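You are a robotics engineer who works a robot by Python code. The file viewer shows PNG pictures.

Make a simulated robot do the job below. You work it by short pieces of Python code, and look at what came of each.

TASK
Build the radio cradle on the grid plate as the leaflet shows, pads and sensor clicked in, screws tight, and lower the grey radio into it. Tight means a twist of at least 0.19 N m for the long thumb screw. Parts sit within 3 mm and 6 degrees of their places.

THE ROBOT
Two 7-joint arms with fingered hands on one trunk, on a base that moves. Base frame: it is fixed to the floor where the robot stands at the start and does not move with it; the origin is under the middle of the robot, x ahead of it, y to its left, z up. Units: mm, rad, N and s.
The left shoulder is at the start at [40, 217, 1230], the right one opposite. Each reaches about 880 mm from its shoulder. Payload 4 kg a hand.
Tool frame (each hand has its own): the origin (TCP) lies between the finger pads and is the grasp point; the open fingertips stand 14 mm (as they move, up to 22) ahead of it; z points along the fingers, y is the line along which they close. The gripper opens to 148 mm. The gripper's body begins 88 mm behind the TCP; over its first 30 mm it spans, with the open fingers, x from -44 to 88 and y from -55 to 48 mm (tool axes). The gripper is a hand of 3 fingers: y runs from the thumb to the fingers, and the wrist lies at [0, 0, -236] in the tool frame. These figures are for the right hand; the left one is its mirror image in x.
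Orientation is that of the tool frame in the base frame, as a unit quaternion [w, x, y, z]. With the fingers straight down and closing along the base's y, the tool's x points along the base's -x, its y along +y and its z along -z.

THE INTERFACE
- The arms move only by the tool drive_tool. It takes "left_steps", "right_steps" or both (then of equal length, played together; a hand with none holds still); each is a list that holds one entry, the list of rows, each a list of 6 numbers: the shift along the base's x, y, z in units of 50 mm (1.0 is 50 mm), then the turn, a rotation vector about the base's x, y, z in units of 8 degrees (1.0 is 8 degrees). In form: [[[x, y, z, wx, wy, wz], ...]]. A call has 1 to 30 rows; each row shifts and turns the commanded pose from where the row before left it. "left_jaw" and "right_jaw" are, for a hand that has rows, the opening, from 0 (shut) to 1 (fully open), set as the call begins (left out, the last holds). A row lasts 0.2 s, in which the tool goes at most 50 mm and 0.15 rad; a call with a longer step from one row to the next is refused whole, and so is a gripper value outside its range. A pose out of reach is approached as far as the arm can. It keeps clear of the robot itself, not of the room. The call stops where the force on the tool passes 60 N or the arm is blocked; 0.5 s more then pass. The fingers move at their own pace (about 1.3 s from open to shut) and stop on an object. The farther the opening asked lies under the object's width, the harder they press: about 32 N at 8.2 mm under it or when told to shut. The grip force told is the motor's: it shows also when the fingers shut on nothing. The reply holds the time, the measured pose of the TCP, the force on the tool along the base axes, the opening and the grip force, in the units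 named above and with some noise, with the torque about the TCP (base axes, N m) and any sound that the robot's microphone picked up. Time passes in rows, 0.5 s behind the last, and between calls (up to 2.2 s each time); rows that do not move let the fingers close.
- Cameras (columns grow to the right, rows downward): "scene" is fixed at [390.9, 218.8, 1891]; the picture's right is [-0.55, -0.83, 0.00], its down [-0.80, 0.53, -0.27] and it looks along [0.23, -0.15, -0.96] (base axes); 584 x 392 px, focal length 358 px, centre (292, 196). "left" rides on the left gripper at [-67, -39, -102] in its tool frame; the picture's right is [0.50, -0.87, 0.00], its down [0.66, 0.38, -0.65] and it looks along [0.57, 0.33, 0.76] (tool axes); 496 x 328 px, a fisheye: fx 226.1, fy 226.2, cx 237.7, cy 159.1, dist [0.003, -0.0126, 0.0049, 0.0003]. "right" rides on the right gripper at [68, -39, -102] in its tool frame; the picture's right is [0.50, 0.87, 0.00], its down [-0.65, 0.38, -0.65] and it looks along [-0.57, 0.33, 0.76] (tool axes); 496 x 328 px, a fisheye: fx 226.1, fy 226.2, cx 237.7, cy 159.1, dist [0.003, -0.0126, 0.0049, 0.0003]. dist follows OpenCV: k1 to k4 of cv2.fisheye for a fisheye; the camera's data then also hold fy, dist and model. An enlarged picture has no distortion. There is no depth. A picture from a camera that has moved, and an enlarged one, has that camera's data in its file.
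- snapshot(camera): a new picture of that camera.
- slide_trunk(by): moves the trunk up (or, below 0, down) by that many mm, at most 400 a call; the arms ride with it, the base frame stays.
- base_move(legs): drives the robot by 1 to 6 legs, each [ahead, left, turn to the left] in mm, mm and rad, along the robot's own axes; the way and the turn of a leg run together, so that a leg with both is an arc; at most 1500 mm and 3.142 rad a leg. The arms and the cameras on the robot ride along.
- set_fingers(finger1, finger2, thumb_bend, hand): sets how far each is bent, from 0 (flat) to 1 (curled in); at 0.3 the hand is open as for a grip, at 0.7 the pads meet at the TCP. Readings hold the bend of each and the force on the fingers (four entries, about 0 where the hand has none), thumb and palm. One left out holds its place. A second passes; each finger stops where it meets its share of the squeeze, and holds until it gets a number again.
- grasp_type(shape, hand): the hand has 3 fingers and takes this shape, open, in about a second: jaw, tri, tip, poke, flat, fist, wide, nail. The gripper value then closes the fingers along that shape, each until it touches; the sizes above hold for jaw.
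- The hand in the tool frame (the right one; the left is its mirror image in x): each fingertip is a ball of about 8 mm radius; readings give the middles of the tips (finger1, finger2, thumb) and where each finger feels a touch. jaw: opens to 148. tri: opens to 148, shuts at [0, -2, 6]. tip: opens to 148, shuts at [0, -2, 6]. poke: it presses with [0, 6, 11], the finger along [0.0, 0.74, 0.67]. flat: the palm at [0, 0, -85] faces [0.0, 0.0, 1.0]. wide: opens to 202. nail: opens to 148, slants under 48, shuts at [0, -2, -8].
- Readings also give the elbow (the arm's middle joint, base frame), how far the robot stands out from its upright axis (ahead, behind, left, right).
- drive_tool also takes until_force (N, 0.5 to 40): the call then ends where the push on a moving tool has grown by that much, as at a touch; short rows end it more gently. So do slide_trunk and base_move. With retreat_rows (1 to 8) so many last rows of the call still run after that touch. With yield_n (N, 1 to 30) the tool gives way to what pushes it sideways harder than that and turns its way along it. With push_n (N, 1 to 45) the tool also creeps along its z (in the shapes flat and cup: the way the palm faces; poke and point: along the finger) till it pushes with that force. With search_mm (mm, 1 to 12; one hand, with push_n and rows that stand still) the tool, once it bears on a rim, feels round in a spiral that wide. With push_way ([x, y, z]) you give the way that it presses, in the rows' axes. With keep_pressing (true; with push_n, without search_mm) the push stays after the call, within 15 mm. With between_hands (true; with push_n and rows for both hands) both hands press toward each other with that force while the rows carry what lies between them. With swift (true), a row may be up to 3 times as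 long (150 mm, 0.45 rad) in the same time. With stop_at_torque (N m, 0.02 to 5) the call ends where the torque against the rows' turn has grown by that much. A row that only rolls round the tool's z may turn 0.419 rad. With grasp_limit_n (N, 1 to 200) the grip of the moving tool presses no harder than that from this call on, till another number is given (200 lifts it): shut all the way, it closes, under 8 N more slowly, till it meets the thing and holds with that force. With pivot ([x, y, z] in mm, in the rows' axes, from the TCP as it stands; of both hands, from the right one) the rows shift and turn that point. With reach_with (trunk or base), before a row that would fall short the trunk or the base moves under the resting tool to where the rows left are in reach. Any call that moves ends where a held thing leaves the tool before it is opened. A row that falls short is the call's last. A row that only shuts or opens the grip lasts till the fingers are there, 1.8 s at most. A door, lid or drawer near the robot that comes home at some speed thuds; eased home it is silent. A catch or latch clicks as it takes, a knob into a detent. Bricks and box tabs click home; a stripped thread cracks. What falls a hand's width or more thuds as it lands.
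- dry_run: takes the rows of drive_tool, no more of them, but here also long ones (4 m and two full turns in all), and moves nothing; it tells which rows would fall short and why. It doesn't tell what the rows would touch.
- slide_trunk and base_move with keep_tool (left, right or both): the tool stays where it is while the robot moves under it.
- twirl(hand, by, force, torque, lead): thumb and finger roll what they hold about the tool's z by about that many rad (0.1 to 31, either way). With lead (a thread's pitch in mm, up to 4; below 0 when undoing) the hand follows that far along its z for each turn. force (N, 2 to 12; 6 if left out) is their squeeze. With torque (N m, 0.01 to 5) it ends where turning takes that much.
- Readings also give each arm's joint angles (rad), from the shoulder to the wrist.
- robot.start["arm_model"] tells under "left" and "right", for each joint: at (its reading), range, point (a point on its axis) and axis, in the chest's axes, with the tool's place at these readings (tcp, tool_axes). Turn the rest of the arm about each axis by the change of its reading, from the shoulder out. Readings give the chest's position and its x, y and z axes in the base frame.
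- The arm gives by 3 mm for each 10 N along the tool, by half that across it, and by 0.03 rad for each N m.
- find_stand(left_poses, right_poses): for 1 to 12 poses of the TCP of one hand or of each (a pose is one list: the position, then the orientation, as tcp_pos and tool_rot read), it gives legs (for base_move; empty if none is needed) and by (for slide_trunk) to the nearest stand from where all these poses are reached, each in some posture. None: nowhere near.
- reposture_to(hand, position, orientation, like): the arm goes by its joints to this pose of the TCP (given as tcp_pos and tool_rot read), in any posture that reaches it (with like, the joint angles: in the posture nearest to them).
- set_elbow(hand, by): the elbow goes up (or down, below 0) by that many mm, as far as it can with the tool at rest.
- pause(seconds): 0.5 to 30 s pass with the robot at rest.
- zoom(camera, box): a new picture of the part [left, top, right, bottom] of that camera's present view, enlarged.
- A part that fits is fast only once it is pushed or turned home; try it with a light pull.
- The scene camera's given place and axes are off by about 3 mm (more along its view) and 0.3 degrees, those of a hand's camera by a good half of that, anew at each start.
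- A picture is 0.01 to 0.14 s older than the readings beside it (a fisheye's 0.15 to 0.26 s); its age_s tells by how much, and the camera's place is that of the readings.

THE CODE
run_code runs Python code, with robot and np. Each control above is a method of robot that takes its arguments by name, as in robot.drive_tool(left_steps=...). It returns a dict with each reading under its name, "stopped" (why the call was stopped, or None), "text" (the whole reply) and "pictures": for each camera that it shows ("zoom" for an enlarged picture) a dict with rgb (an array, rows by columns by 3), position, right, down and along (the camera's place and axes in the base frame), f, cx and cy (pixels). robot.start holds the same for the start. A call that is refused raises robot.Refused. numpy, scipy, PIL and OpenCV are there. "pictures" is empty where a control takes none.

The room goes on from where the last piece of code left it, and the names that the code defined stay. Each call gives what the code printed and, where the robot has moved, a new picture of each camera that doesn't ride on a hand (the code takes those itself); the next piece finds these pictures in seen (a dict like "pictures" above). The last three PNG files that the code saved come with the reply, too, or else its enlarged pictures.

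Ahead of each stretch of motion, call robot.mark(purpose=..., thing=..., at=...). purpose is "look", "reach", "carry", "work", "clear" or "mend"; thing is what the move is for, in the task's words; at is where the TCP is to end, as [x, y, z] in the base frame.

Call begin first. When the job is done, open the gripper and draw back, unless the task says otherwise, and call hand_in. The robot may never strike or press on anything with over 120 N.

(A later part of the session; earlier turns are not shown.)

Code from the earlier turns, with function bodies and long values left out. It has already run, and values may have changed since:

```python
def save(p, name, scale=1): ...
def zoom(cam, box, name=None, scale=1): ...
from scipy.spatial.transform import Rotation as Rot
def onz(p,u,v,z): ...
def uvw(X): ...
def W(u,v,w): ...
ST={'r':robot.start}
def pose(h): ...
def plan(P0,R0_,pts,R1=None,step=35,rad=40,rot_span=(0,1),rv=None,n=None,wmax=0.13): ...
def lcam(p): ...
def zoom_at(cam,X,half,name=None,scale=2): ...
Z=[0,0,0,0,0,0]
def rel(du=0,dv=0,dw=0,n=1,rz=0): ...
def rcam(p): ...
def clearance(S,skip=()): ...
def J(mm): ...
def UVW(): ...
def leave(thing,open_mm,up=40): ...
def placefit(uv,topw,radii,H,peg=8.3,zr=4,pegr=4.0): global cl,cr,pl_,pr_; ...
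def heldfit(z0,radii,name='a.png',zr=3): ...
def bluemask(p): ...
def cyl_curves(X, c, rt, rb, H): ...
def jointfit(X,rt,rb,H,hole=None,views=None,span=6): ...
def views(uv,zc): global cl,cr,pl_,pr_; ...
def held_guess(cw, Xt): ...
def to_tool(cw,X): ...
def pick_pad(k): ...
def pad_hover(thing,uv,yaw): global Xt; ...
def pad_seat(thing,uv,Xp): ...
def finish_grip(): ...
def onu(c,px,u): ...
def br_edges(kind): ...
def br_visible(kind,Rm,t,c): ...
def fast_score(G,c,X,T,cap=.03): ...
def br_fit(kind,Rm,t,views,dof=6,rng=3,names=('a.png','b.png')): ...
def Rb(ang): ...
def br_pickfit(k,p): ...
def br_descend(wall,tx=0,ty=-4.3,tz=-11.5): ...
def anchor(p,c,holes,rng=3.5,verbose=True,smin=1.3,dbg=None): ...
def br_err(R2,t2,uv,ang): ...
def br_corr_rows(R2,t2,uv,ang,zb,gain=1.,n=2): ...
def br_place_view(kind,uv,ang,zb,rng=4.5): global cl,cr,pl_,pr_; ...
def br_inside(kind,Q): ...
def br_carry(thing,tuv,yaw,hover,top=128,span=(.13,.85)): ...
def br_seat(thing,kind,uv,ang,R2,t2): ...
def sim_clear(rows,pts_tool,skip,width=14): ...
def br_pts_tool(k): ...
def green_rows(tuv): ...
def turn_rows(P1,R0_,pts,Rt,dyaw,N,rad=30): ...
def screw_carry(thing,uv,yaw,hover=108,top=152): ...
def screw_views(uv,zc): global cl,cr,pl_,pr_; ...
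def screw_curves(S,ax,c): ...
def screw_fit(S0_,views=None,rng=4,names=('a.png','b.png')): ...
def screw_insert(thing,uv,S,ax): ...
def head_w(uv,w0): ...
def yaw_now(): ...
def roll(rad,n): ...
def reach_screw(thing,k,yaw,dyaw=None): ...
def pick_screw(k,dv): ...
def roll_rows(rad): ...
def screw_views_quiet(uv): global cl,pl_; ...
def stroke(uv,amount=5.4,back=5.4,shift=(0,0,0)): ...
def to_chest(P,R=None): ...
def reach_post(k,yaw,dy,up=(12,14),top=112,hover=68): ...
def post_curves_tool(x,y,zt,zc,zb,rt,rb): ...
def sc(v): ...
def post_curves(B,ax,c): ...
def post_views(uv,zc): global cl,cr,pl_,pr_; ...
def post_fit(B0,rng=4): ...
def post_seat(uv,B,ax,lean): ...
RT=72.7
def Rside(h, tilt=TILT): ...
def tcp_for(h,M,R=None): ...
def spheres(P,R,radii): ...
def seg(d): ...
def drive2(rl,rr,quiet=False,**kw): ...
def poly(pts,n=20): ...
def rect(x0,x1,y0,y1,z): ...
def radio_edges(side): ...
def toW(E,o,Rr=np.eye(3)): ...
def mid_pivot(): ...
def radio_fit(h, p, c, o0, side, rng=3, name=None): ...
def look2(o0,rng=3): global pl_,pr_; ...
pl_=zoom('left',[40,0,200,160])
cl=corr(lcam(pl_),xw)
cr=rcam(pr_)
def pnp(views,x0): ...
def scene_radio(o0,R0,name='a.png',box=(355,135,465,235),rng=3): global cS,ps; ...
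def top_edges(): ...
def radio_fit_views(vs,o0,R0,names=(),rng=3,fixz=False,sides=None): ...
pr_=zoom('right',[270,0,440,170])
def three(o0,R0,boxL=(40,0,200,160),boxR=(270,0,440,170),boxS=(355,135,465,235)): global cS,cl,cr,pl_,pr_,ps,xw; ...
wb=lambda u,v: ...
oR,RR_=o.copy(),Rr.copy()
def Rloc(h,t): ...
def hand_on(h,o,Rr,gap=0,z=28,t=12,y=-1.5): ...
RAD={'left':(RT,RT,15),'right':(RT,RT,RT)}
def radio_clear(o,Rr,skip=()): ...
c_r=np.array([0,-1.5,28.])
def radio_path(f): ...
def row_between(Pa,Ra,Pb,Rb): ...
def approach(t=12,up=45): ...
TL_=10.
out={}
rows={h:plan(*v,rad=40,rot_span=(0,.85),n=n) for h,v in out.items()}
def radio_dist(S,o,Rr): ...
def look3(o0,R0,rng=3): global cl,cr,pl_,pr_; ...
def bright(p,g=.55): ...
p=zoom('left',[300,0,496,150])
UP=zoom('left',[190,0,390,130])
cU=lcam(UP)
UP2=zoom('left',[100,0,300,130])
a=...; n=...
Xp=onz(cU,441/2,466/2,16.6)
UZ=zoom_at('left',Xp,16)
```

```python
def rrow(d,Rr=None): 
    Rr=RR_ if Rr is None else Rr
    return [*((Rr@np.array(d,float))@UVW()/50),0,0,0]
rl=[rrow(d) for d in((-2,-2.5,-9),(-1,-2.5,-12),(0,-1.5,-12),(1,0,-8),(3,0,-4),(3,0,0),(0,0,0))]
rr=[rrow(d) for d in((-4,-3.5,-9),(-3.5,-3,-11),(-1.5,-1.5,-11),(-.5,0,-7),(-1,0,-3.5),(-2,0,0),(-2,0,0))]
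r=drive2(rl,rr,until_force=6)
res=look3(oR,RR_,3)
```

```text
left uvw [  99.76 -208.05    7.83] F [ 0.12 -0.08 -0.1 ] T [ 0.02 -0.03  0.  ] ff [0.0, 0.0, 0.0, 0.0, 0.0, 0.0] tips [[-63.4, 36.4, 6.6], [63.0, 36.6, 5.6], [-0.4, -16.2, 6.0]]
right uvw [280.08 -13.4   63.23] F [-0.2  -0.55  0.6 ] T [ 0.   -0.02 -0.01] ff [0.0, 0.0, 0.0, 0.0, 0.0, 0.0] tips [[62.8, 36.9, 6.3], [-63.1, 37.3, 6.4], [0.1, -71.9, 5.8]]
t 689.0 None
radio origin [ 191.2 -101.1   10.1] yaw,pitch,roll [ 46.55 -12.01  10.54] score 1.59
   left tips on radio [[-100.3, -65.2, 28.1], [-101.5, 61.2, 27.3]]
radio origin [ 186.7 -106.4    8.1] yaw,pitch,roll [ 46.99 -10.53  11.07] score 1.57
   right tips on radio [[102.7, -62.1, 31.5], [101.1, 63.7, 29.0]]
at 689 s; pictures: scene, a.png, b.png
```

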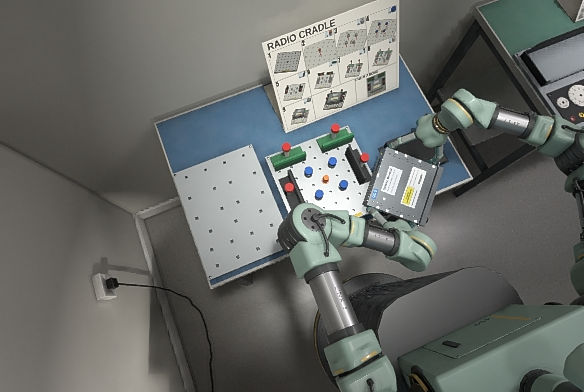

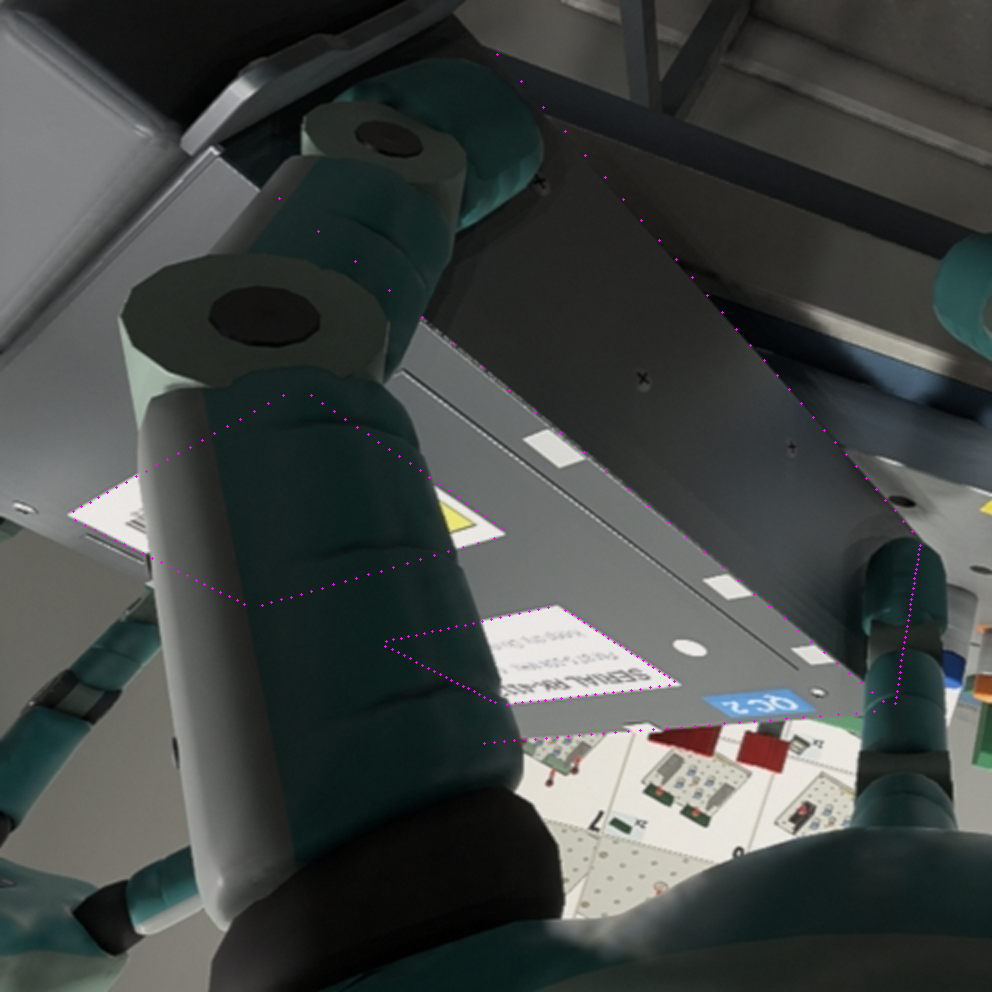

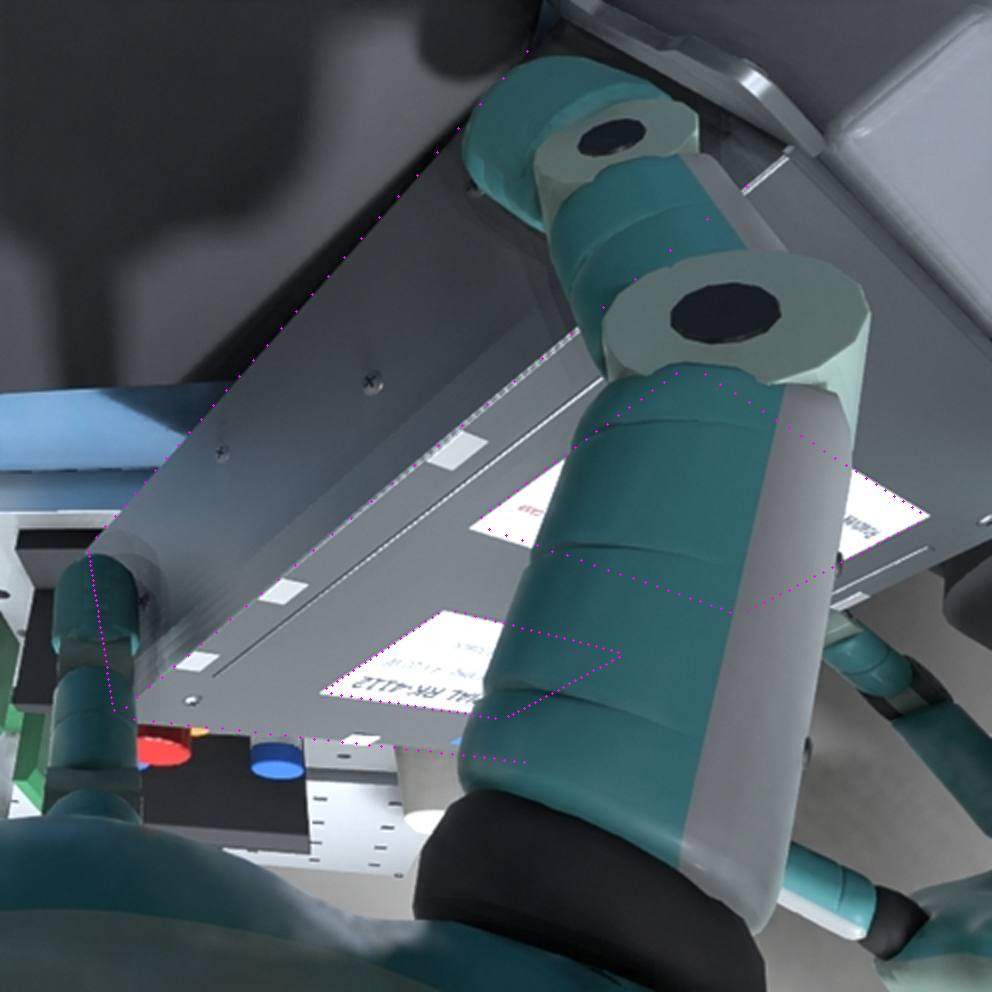

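```python
rl=[rrow((2,0,0)),rrow((1.5,0,0))]+[Z]*7; rr=[rrow((-1.5,0,0)),rrow((-1.5,0,0))]+[Z]*7
r=drive2(rl[:2],rr[:2],quiet=True)
r=drive2([Z]*9,[Z]*9,between_hands=True,push_n=30,pivot=mid_pivot())
res=look3(oR,RR_,3)
```

```text
left uvw [ 109.32 -204.27    9.43] F [-23.21 -26.98   0.5 ] T [ 0.49 -0.1   0.01] ff [16.8, 17.3, 0.0, 0.0, 0.0, 0.0] tips [[-61.4, 29.4, 7.3], [64.1, 29.5, 7.1], [-0.4, -16.2, 6.0]]
right uvw [276.79 -19.03  63.53] F [22.44 22.55  6.4 ] T [-0.21 -0.03  0.12] ff [16.8, 15.3, 0.1, 0.0, 0.0, 0.0] tips [[64.3, 29.8, 5.7], [-61.9, 29.6, 6.4], [0.1, -71.9, 5.8]]
t 692.2 None
   > left_mean force: [-15.86, 22.28, 0.55]
   > left_touch: [[-66.8, 37.1, 6.6], [68.2, 37.3, 7.0], -]
   > right_mean force: [11.34, -16.68, 5.77]
   > right_touch: [[67.8, 38.4, 6.2], [-66.7, 39.2, 6.9], -]
radio origin [ 190.8 -103.2    9.7] yaw,pitch,roll [ 46.69 -11.72  10.59] score 1.71
   left tips on radio [[-96.2, -66.3, 26.0], [-97.0, 59.2, 23.7]]
radio origin [ 190.7 -103.3    9.2] yaw,pitch,roll [ 48.07 -10.78  10.49] score 1.72
   right tips on radio [[97.0, -65.8, 31.1], [99.0, 60.3, 29.1]]
at 692 s; pictures: scene, a.png, b.png
```

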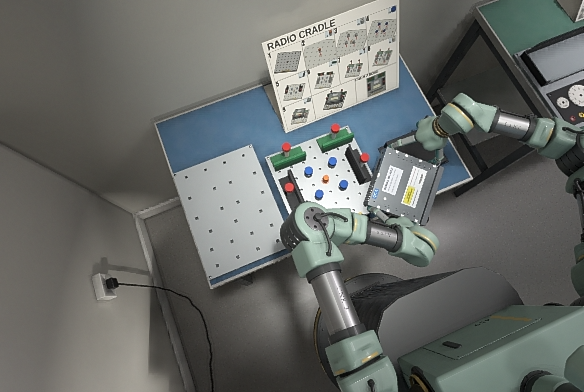

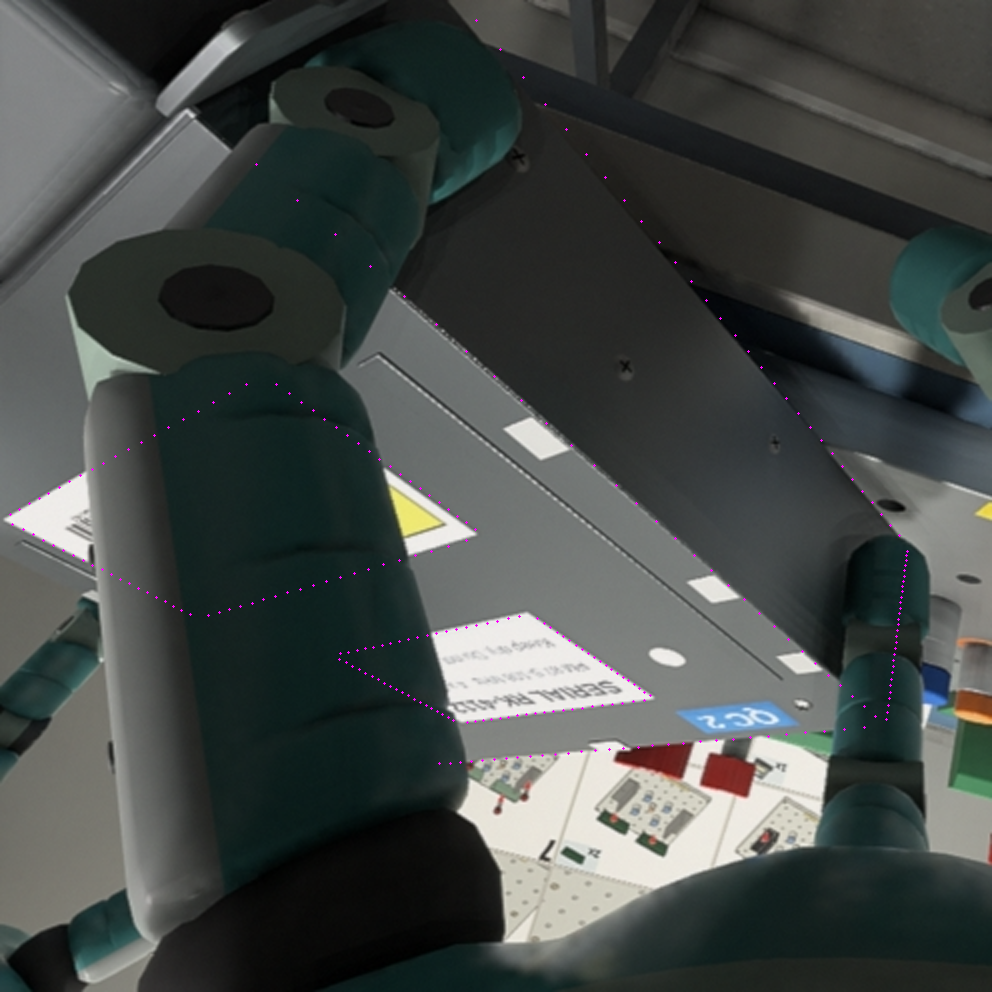

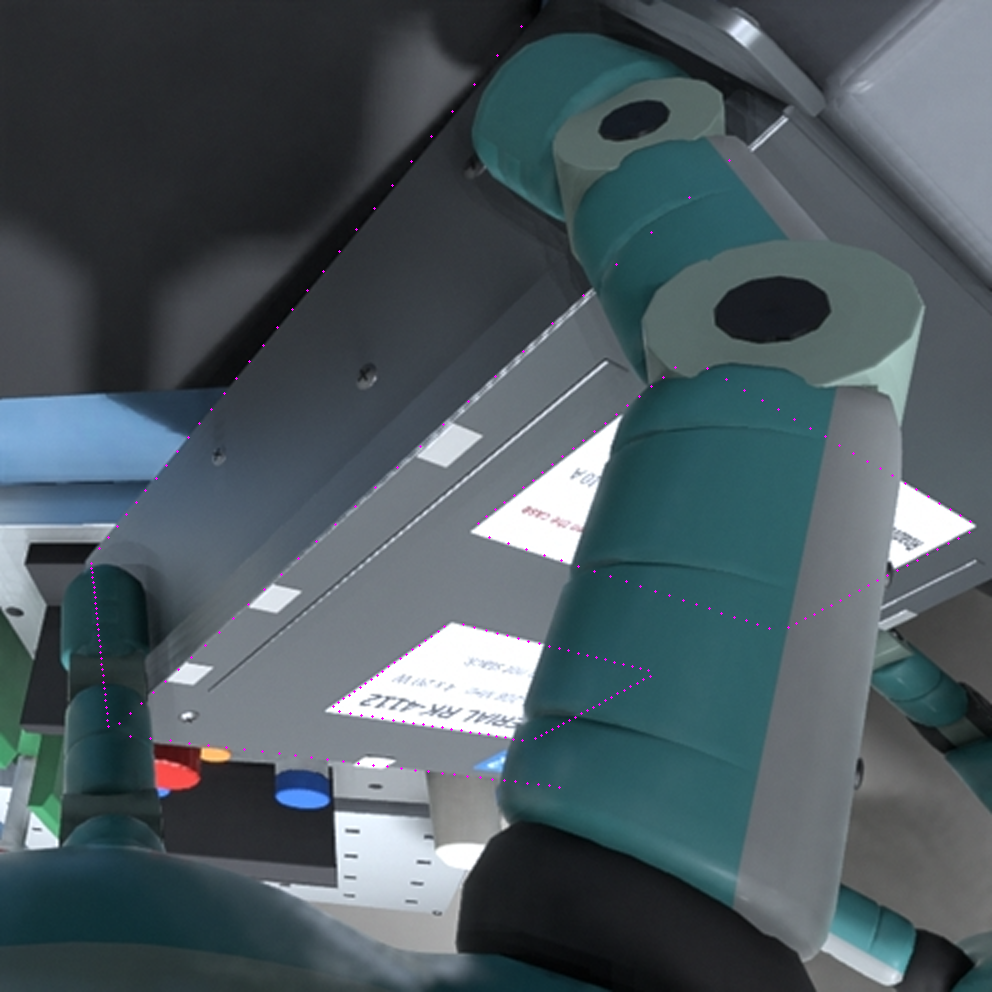

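```python
oF=np.array([313,-42,27.])
def radio_path(f):
    c0=oR+RR_@c_r; c1=oF+c_r
    e=Rot.from_matrix(RR_).as_euler('ZYX')
    sm=lambda a,b:np.clip((f-a)/(b-a),0,1)
    Rr=Rot.from_euler('ZYX',[e[0]*(1-sm(.25,1)),e[1]*(1-sm(.07,.45)),e[2]*(1-sm(.07,.45))]).as_matrix()
    c=c0+(c1-c0)*[sm(.07,.9),sm(.07,1),sm(0,.17)]
    return c-Rr@c_r,Rr
def carry_rows(f0,f1,vmax=5.):
    fs=np.linspace(f0,f1,400); PP=[[hand_on(h,*radio_path(f),t=TL_)[0] for h in('left','right')] for f in fs]
    s=np.r_[0,np.cumsum(np.linalg.norm(np.diff(PP,axis=0),axis=2).max(1))]; n=int(np.ceil(s[-1]/vmax))+1
    w=np.ones(n); w[[0,-1]]=.5; ff=np.interp(np.r_[0,np.cumsum(w)]/w.sum()*s[-1],s,fs); rows=[]
    for a,b in zip(ff[:-1],ff[1:]):
        (o0,R0),(o1,R1)=radio_path(a),radio_path(b)
        rows.append([*(((o1+R1@c_r)-(o0+R0@c_r))@UVW()/50),*(Rot.from_matrix(R1@R0.T).as_rotvec()@UVW()/np.radians(8))])
    return rows
def tip_pivot():
    m=np.mean([pose(h)[0]+pose(h)[1]@np.array([0,RT/2,6.]) for h in('left','right')],axis=0); return (m-pose('right')[0]).tolist()
rows=carry_rows(0,.22,4.); print(len(rows))
r=drive2(rows+[Z],rows+[Z],between_hands=True,push_n=30,pivot=tip_pivot())
res=look3(*radio_path(.22),4.5)
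```

```text
12
left uvw [ 127.93 -196.2    31.83] F [-20.64 -21.29  -7.6 ] T [ 0.18  0.01 -0.15] ff [16.1, 14.9, 0.0, 0.1, 0.1, 0.1] tips [[-62.9, 30.2, 6.2], [62.8, 29.4, 6.7], [-0.4, -16.2, 6.0]]
right uvw [303.79  -4.86  67.63] F [20.22 21.92 -3.4 ] T [ 0.3  -0.28  0.15] ff [16.0, 13.6, 0.0, 0.1, 0.0, 0.0] tips [[62.3, 37.0, 6.5], [-63.3, 38.0, 5.7], [0.0, -73.3, 6.1]]
t 695.3 None
   > left_touch: [[-68.4, 38.5, 7.2], [64.6, 40.2, -13.4], -]
   > right_touch: [[65.8, 44.5, 8.4], [-66.2, 44.6, 8.2], -]
radio origin [ 208.  -103.8   20.2] yaw,pitch,roll [48.35 -5.78  7.09] score 1.51
   left tips on radio [[-90.8, -62.1, 24.6], [-89.2, 63.6, 20.9]]
radio origin [212.2 -98.   21.1] yaw,pitch,roll [47.21 -7.03  7.14] score 1.76
   right tips on radio [[97.6, -62.4, 30.2], [97.0, 63.2, 29.3]]
at 695 s; pictures: scene, a.png, b.png
```

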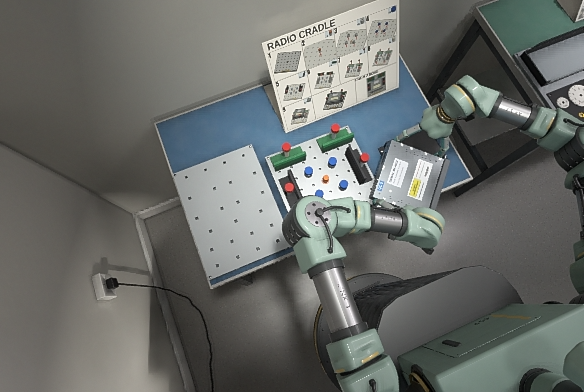

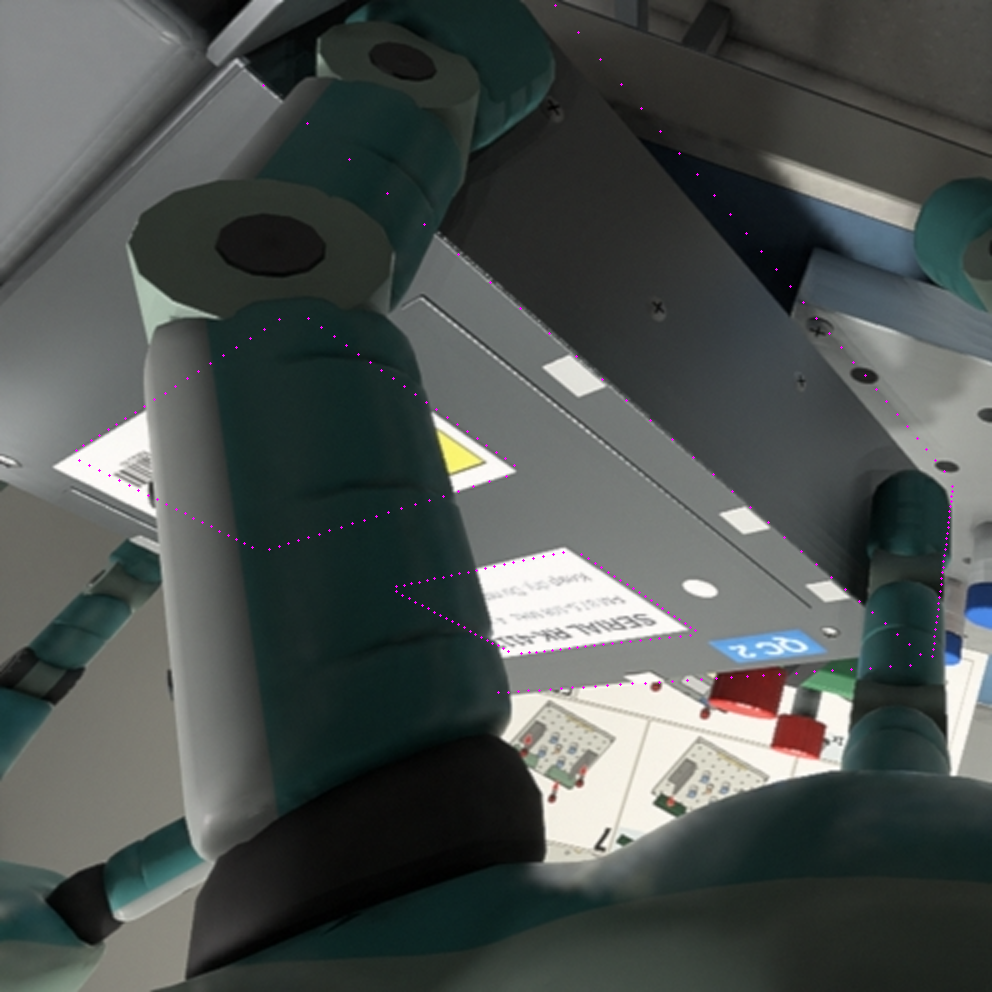

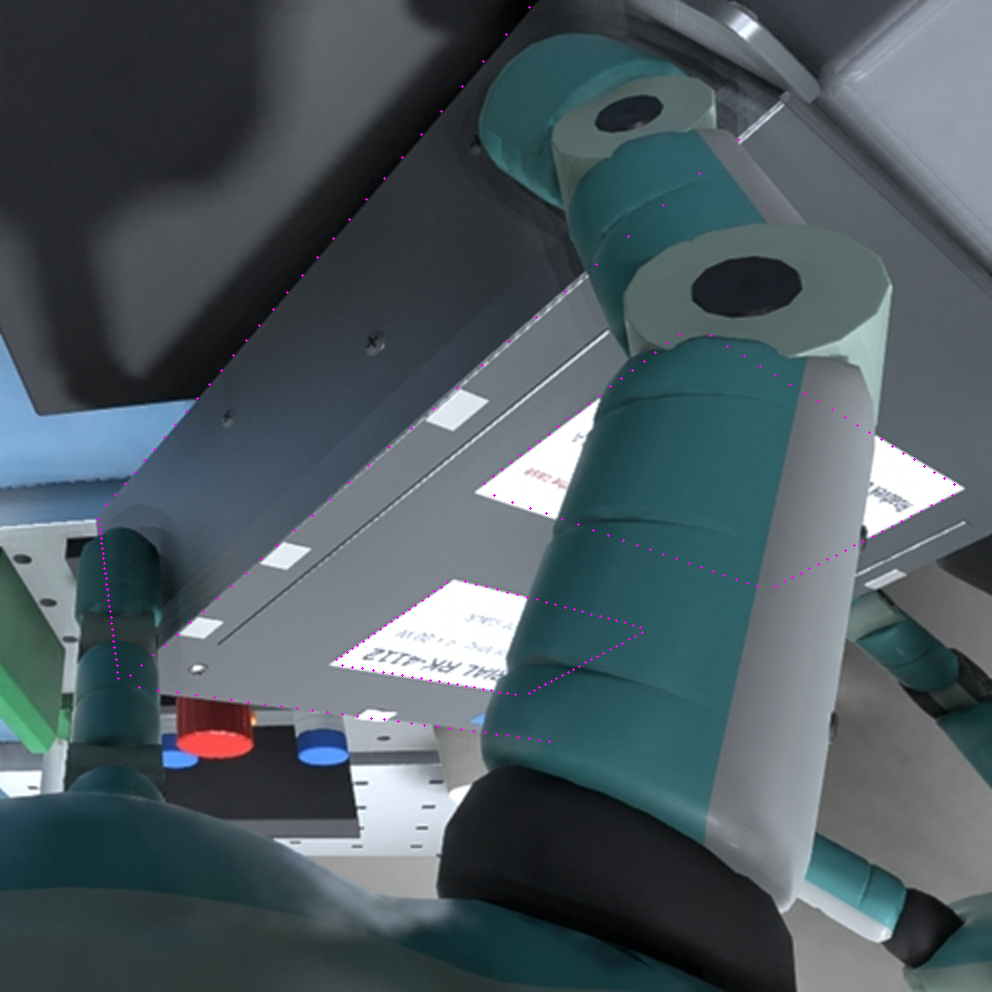

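```python
rows=carry_rows(.22,.62,5.); print(len(rows))
r=drive2(rows,rows,between_hands=True,push_n=30,pivot=tip_pivot())
assert r['stopped'] is None and min(r['left_finger forces'][:2]+r['right_finger forces'][:2])>7
o,Rr=radio_path(.62); print(o)
res=look3(o-[1,2,6],Rr,4.5)
```

```text
21
left uvw [ 156.34 -124.33   44.43] F [-29.08 -13.45  -5.2 ] T [ 0.19  0.02 -0.14] ff [16.8, 14.5, 0.0, 0.1, 0.0, 0.0] tips [[-61.5, 29.6, 6.0], [62.5, 32.4, 4.9], [-0.4, -16.2, 6.0]]
right uvw [397.72 -21.9   48.03] F [29.25 12.56 -6.6 ] T [ 0.03 -0.29  0.  ] ff [15.9, 15.6, 0.0, 0.0, 0.1, 0.1] tips [[64.9, 38.1, 6.5], [-61.9, 35.7, 6.3], [0.2, -71.4, 6.2]]
t 700.1 None
   > left_touch: [[-66.5, 40.4, -13.7], [66.2, 39.5, 5.6], -]
   > right_touch: [[67.7, 45.7, 7.9], [-67.5, 44.2, 6.2], -]
[271.6  -70.34  27.  ]
radio origin [274.8 -72.6  17.8] yaw,pitch,roll [22.42  0.42  1.69] score 1.72
   left tips on radio [[-97.9, -62.7, 26.5], [-98.0, 61.3, 24.4]]
radio origin [272.1 -72.9  17.2] yaw,pitch,roll [22.69  1.54  1.7 ] score 1.82
   right tips on radio [[96.8, -65.7, 34.6], [97.8, 61.0, 30.7]]
at 700 s; pictures: scene, a.png, b.png
```

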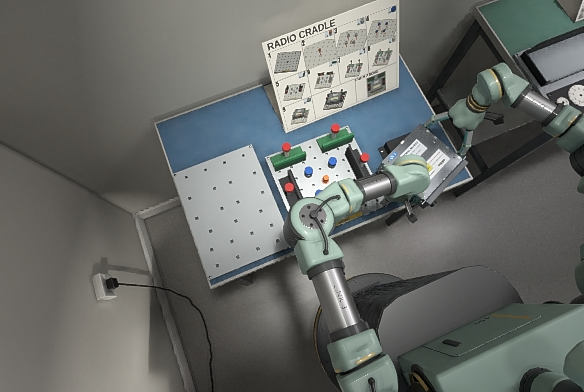

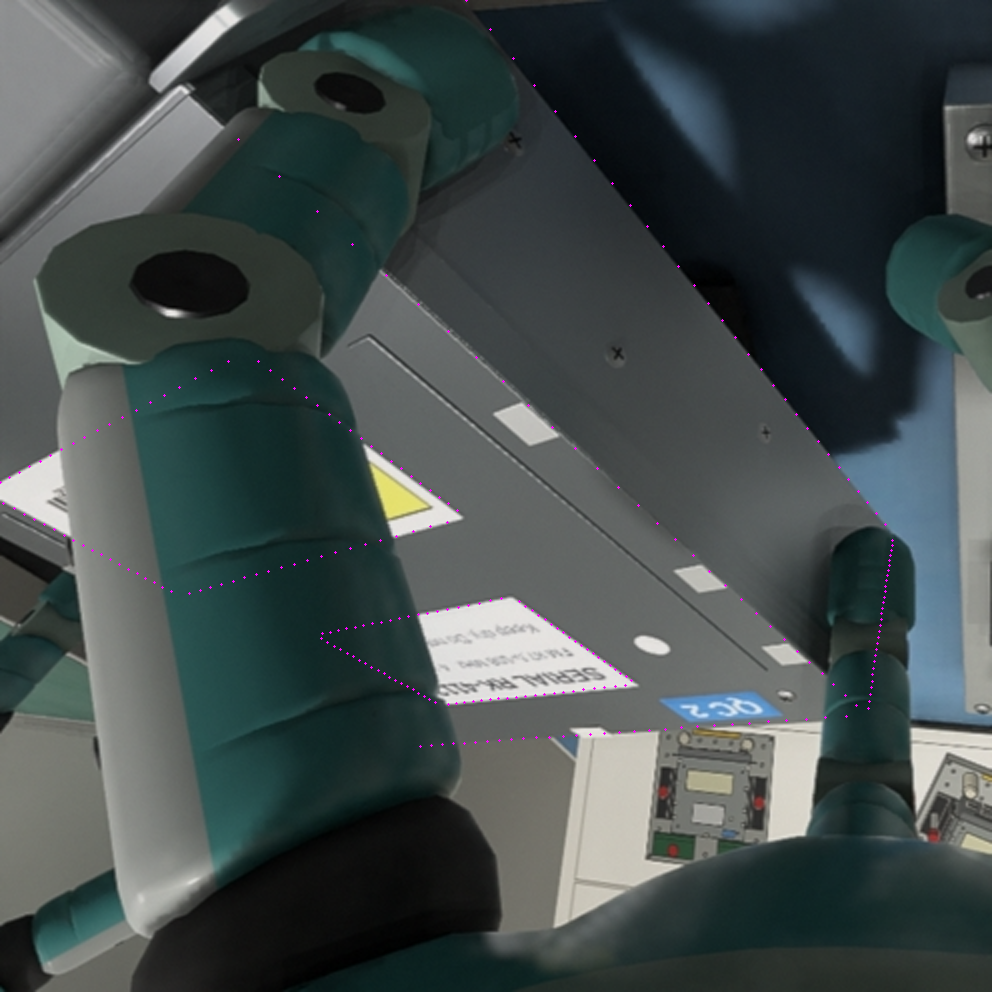

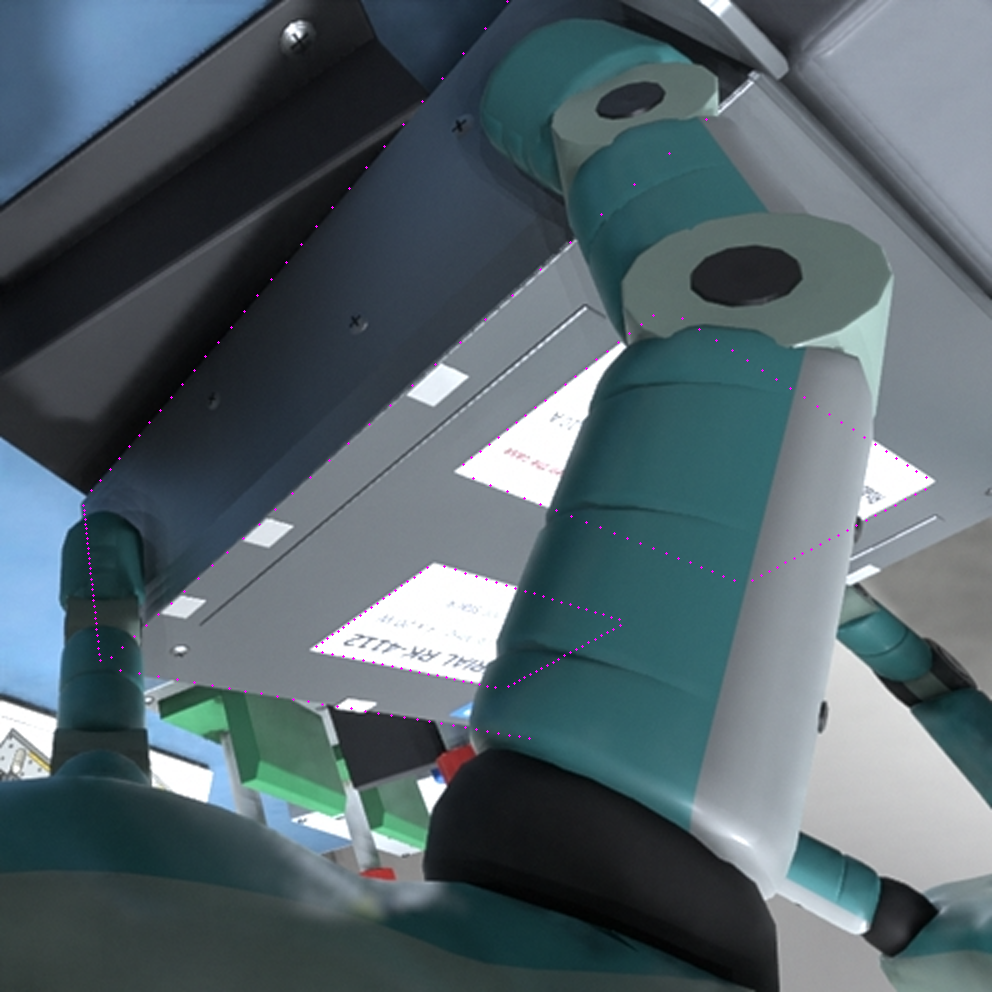

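```python
def to_pose_rows(o0,R0,o1,R1,vmax=5.,zfirst=True):
    c0,c1=o0+R0@c_r,o1+R1@c_r; rv=Rot.from_matrix(R1@R0.T).as_rotvec()
    L=max(np.linalg.norm(hand_on(h,o1,R1)[0]-hand_on(h,o0,R0)[0]) for h in('left','right')); n=max(2,int(np.ceil(L/vmax))+1)
    w=np.ones(n); w[[0,-1]]=.5; w/=w.sum(); wz=w.copy()
    if zfirst and n>6: wz=np.zeros(n); wz[:4]=.25
    d=c1-c0
    return [[*(np.array([d[0]*a,d[1]*a,d[2]*b])@UVW()/50),*(rv*a@UVW()/np.radians(8))] for a,b in zip(w,wz)]
o0=np.array([273.5,-72.7,17.5]); R0=Rot.from_euler('ZYX',[22.5,1.,1.7],degrees=True).as_matrix()
rows=to_pose_rows(o0,R0,np.array([313,-42,22.5]),np.eye(3)); print(len(rows))
r=drive2(rows,rows,between_hands=True,push_n=34,pivot=tip_pivot())
res=look3(np.array([313,-42,20.]),np.eye(3),4.5)
```

```text
19
left uvw [184.38 -44.17  48.23] F [-33.16  -2.32  -5.  ] T [ 0.25 -0.04 -0.34] ff [19.0, 14.6, 0.0, 0.0, 0.2, 0.0] tips [[-64.5, 28.1, 6.4], [62.5, 32.4, 4.9], [-0.4, -16.2, 6.0]]
right uvw [443.78 -44.79  55.63] F [34.17  2.92 -6.1 ] T [-0.11 -0.28 -0.35] ff [15.4, 18.4, 0.0, 0.0, 0.0, 0.0] tips [[62.7, 36.8, 5.8], [-63.6, 35.6, 5.6], [0.7, -73.1, 5.9]]
t 704.3 None
   > left_touch: [[-66.4, 40.0, -14.5], [65.5, 39.9, 5.6], -]
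   > right_touch: [[67.0, 43.8, 5.2], [-68.5, 43.6, 5.6], -]
radio origin [312.6 -43.7  22.5] yaw,pitch,roll [-0.39 -0.31  0.4 ] score 1.88
   left tips on radio [[-97.5, -64.8, 26.7], [-97.2, 62.2, 25.1]]
radio origin [309.5 -42.4  22. ] yaw,pitch,roll [-0.43  0.84  1.04] score 1.87
   right tips on radio [[97.0, -63.7, 36.8], [97.4, 62.4, 30.8]]
at 704 s; pictures: scene, a.png, b.png
```

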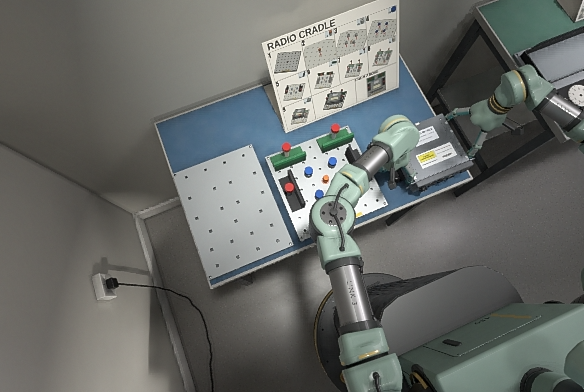

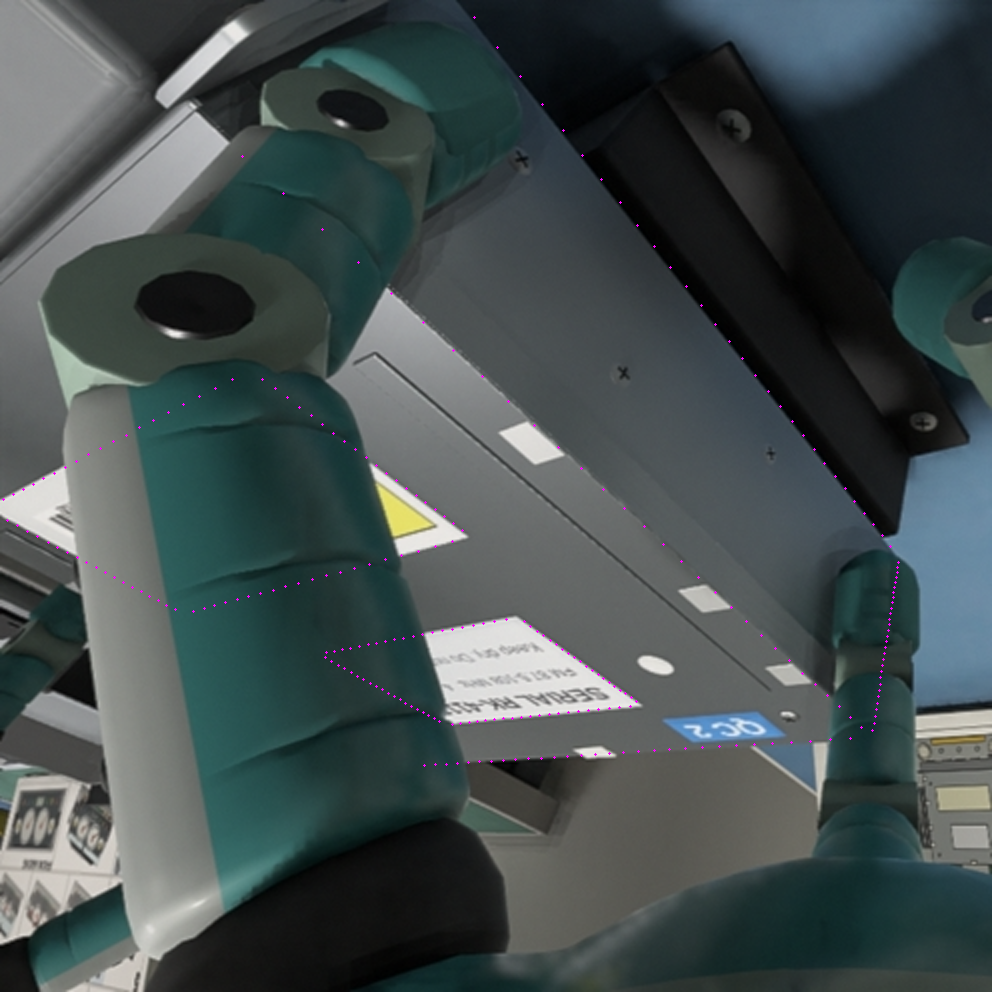

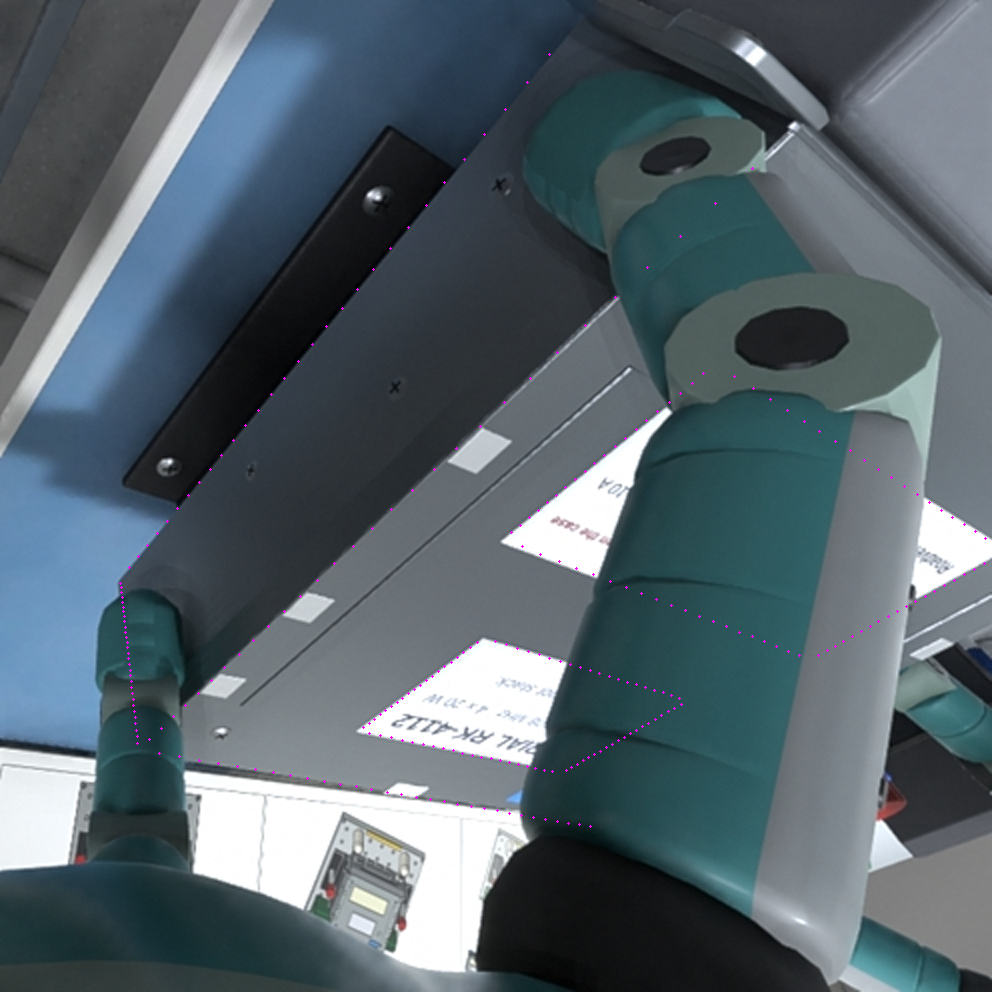

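```python
rows=rel(0,0,-6,2)+rel(0,0,-6,4)+[Z]*2
r=drive2(rows,rows,between_hands=True,push_n=30,pivot=tip_pivot())
for g in (3,5,7): print(g,clearance(spheres(*hand_on('left',np.array([311,-43,13.5]),np.eye(3),g,26,TL_),RAD['left'])))
```

```text
left uvw [181.88 -44.96  38.93] F [-29.69  -0.22  -1.1 ] T [ 0.02 -0.11 -0.25] ff [16.0, 13.1, 0.1, 0.0, 0.0, 0.0] tips [[-64.7, 28.9, 5.9], [62.1, 33.1, 4.5], [-0.4, -16.2, 6.0]]
right uvw [445.91 -43.67  47.03] F [30.15  3.16 -0.5 ] T [-0.34 -0.08 -0.4 ] ff [13.2, 16.7, 0.0, 0.0, 0.0, 0.0] tips [[64.7, 38.6, 6.2], [-63.0, 37.8, 5.5], [0.7, -73.1, 5.9]]
t 706.5 None
   > left_mean force: [4.68, 29.95, -0.23]
   > left_touch: [[-68.7, 36.9, 5.3], [66.0, 40.6, 6.2], -]
   > right_mean force: [-2.15, -30.45, -1.17]
   > right_touch: [[67.3, 45.3, 6.5], [-67.3, 44.7, 5.3], -]
3 (np.float64(5.7), 'blk2')
5 (np.float64(4.0), 'blk2')
7 (np.float64(2.4), 'blk2')
at 706 s; pictures: scene
```

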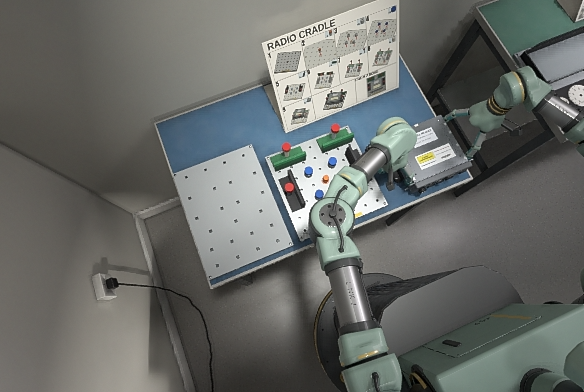

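```python
robot.mark(purpose='clear',thing='grey radio',at=W(172,-45,110).tolist())
r=drive2(rel(-12.5,0,0,3),rel(13,0,0,3))
assert max(r['left_finger forces']+r['right_finger forces'])<2
r=drive2(rel(-1,0,10)+rel(-1,0,20)+rel(0,0,25)+rel(0,0,20)+[Z],rel(3,0,10)+rel(3,0,20)+rel(0,0,25)+rel(0,0,15)+[Z])
o,Rr=scene_radio(np.array([311,-43,13.5]),np.eye(3),box=(370,110,480,200))
oS=o.copy()
```

```text
left uvw [180.09 -48.87  39.53] F [-9.65 -0.64  2.3 ] T [-0.   -0.03 -0.23] ff [6.6, 3.7, 0.1, 0.0, 0.1, 0.0] tips [[-63.5, 32.1, 7.6], [64.0, 33.2, 6.6], [0.4, -15.7, 6.7]]
right uvw [452.27 -44.48  45.73] F [14.09  1.9  -3.1 ] T [ 0.02 -0.21 -0.37] ff [4.6, 8.5, 0.1, 0.0, 0.0, 0.0] tips [[63.0, 43.6, 4.8], [-63.1, 44.2, 4.7], [0.7, -73.1, 5.9]]
t 707.6 None
   > left_touch: [[-67.5, 39.6, 6.6], [68.1, 40.7, 6.1], -]
   > right_touch: [[65.7, 49.5, 11.9], [-64.8, 51.8, 11.5], -]
Traceback (most recent call last):
  File "code171", line 3, in <module>
    assert max(r['left_finger forces']+r['right_finger forces'])<2
           ^^^^^^^^^^^^^^^^^^^^^^^^^^^^^^^^^^^^^^^^^^^^^^^^^^^^^^^
AssertionError
at 708 s; pictures: scene
```

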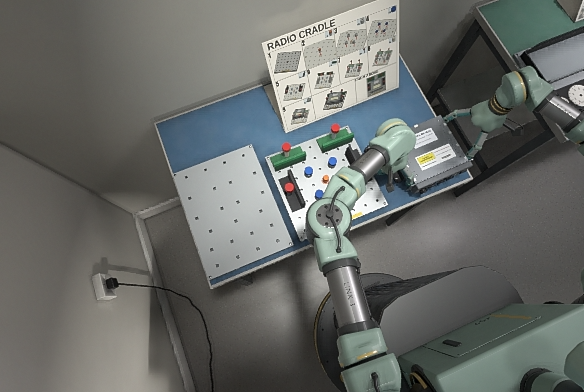

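```python
r=drive2(rel(-9,0,0,2)+[Z],rel(16,0,0,2)+[Z])
```

```text
left uvw [174.74 -50.2   41.33] F [ 0.79  0.66 -0.2 ] T [-0.    0.01  0.01] ff [0.0, 0.0, 0.0, 0.1, 0.1, 0.0] tips [[-64.2, 36.0, 5.4], [63.5, 37.4, 5.6], [0.4, -15.7, 6.7]]
right uvw [459.65 -44.69  46.33] F [ 0.76 -0.77  0.1 ] T [-0.03 -0.01  0.  ] ff [0.0, 0.0, 0.0, 0.1, 0.0, 0.1] tips [[63.1, 36.4, 7.1], [-62.8, 36.3, 5.7], [0.6, -71.9, 5.4]]
t 709.1 stopped in row 3 (left hand): the held thing left the tool; the commanded pose is now the measured one
   > stopped in row 3 (left hand): the held thing left the tool; the commanded pose is now the measured one
at 709 s; pictures: scene
```

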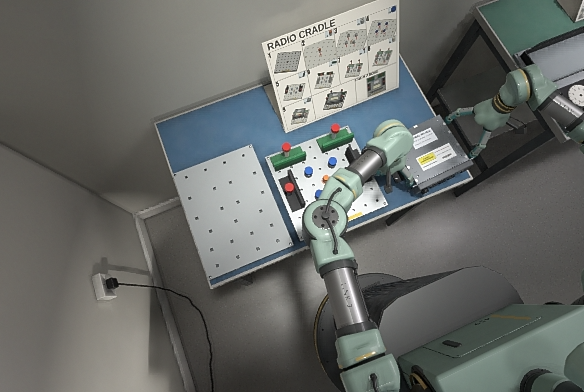

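```python
res=look3(np.array([311,-44,13.5]),np.eye(3),3)
r=drive2(rel(-2,3,6)+rel(-1,1,16)+rel(0,0,28)+rel(0,0,25)+[Z],rel(3,1,6)+rel(2,0,16)+rel(0,0,28)+rel(0,0,20)+[Z])
o,Rr=scene_radio(np.array([311,-43,13.5]),np.eye(3),box=(370,110,480,200))
oS,RS=o.copy(),Rr.copy()
```

```text
radio origin [314.2 -46.1  13.8] yaw,pitch,roll [ 2.79 -1.04  0.2 ] score 1.73
   left tips on radio [[-103.9, -62.0, 33.7], [-99.9, 65.5, 28.6]]
radio origin [308.8 -46.2  13.9] yaw,pitch,roll [3.46 0.93 0.32] score 1.74
   right tips on radio [[111.1, -69.3, 35.0], [115.5, 56.5, 31.9]]
left uvw [171.4  -46.57 117.23] F [-0.29  0.45  0.1 ] T [0.01 0.   0.  ] ff [0.0, 0.0, 0.0, 0.0, 0.1, 0.1] tips [[-62.7, 36.0, 6.5], [63.4, 35.4, 5.0], [0.0, -16.3, 6.0]]
right uvw [465.88 -45.83 116.53] F [ 0.13 -0.69  0.2 ] T [0.   0.   0.02] ff [0.0, 0.1, 0.0, 0.0, 0.0, 0.1] tips [[63.1, 36.4, 7.1], [-62.8, 36.3, 5.7], [0.6, -71.9, 5.4]]
t 710.5 None
radio origin [312.7 -46.6  13.5] yaw,pitch,roll [3.16 0.   0.  ] score 2.52
at 711 s; pictures: scene, b.png, a.png
```

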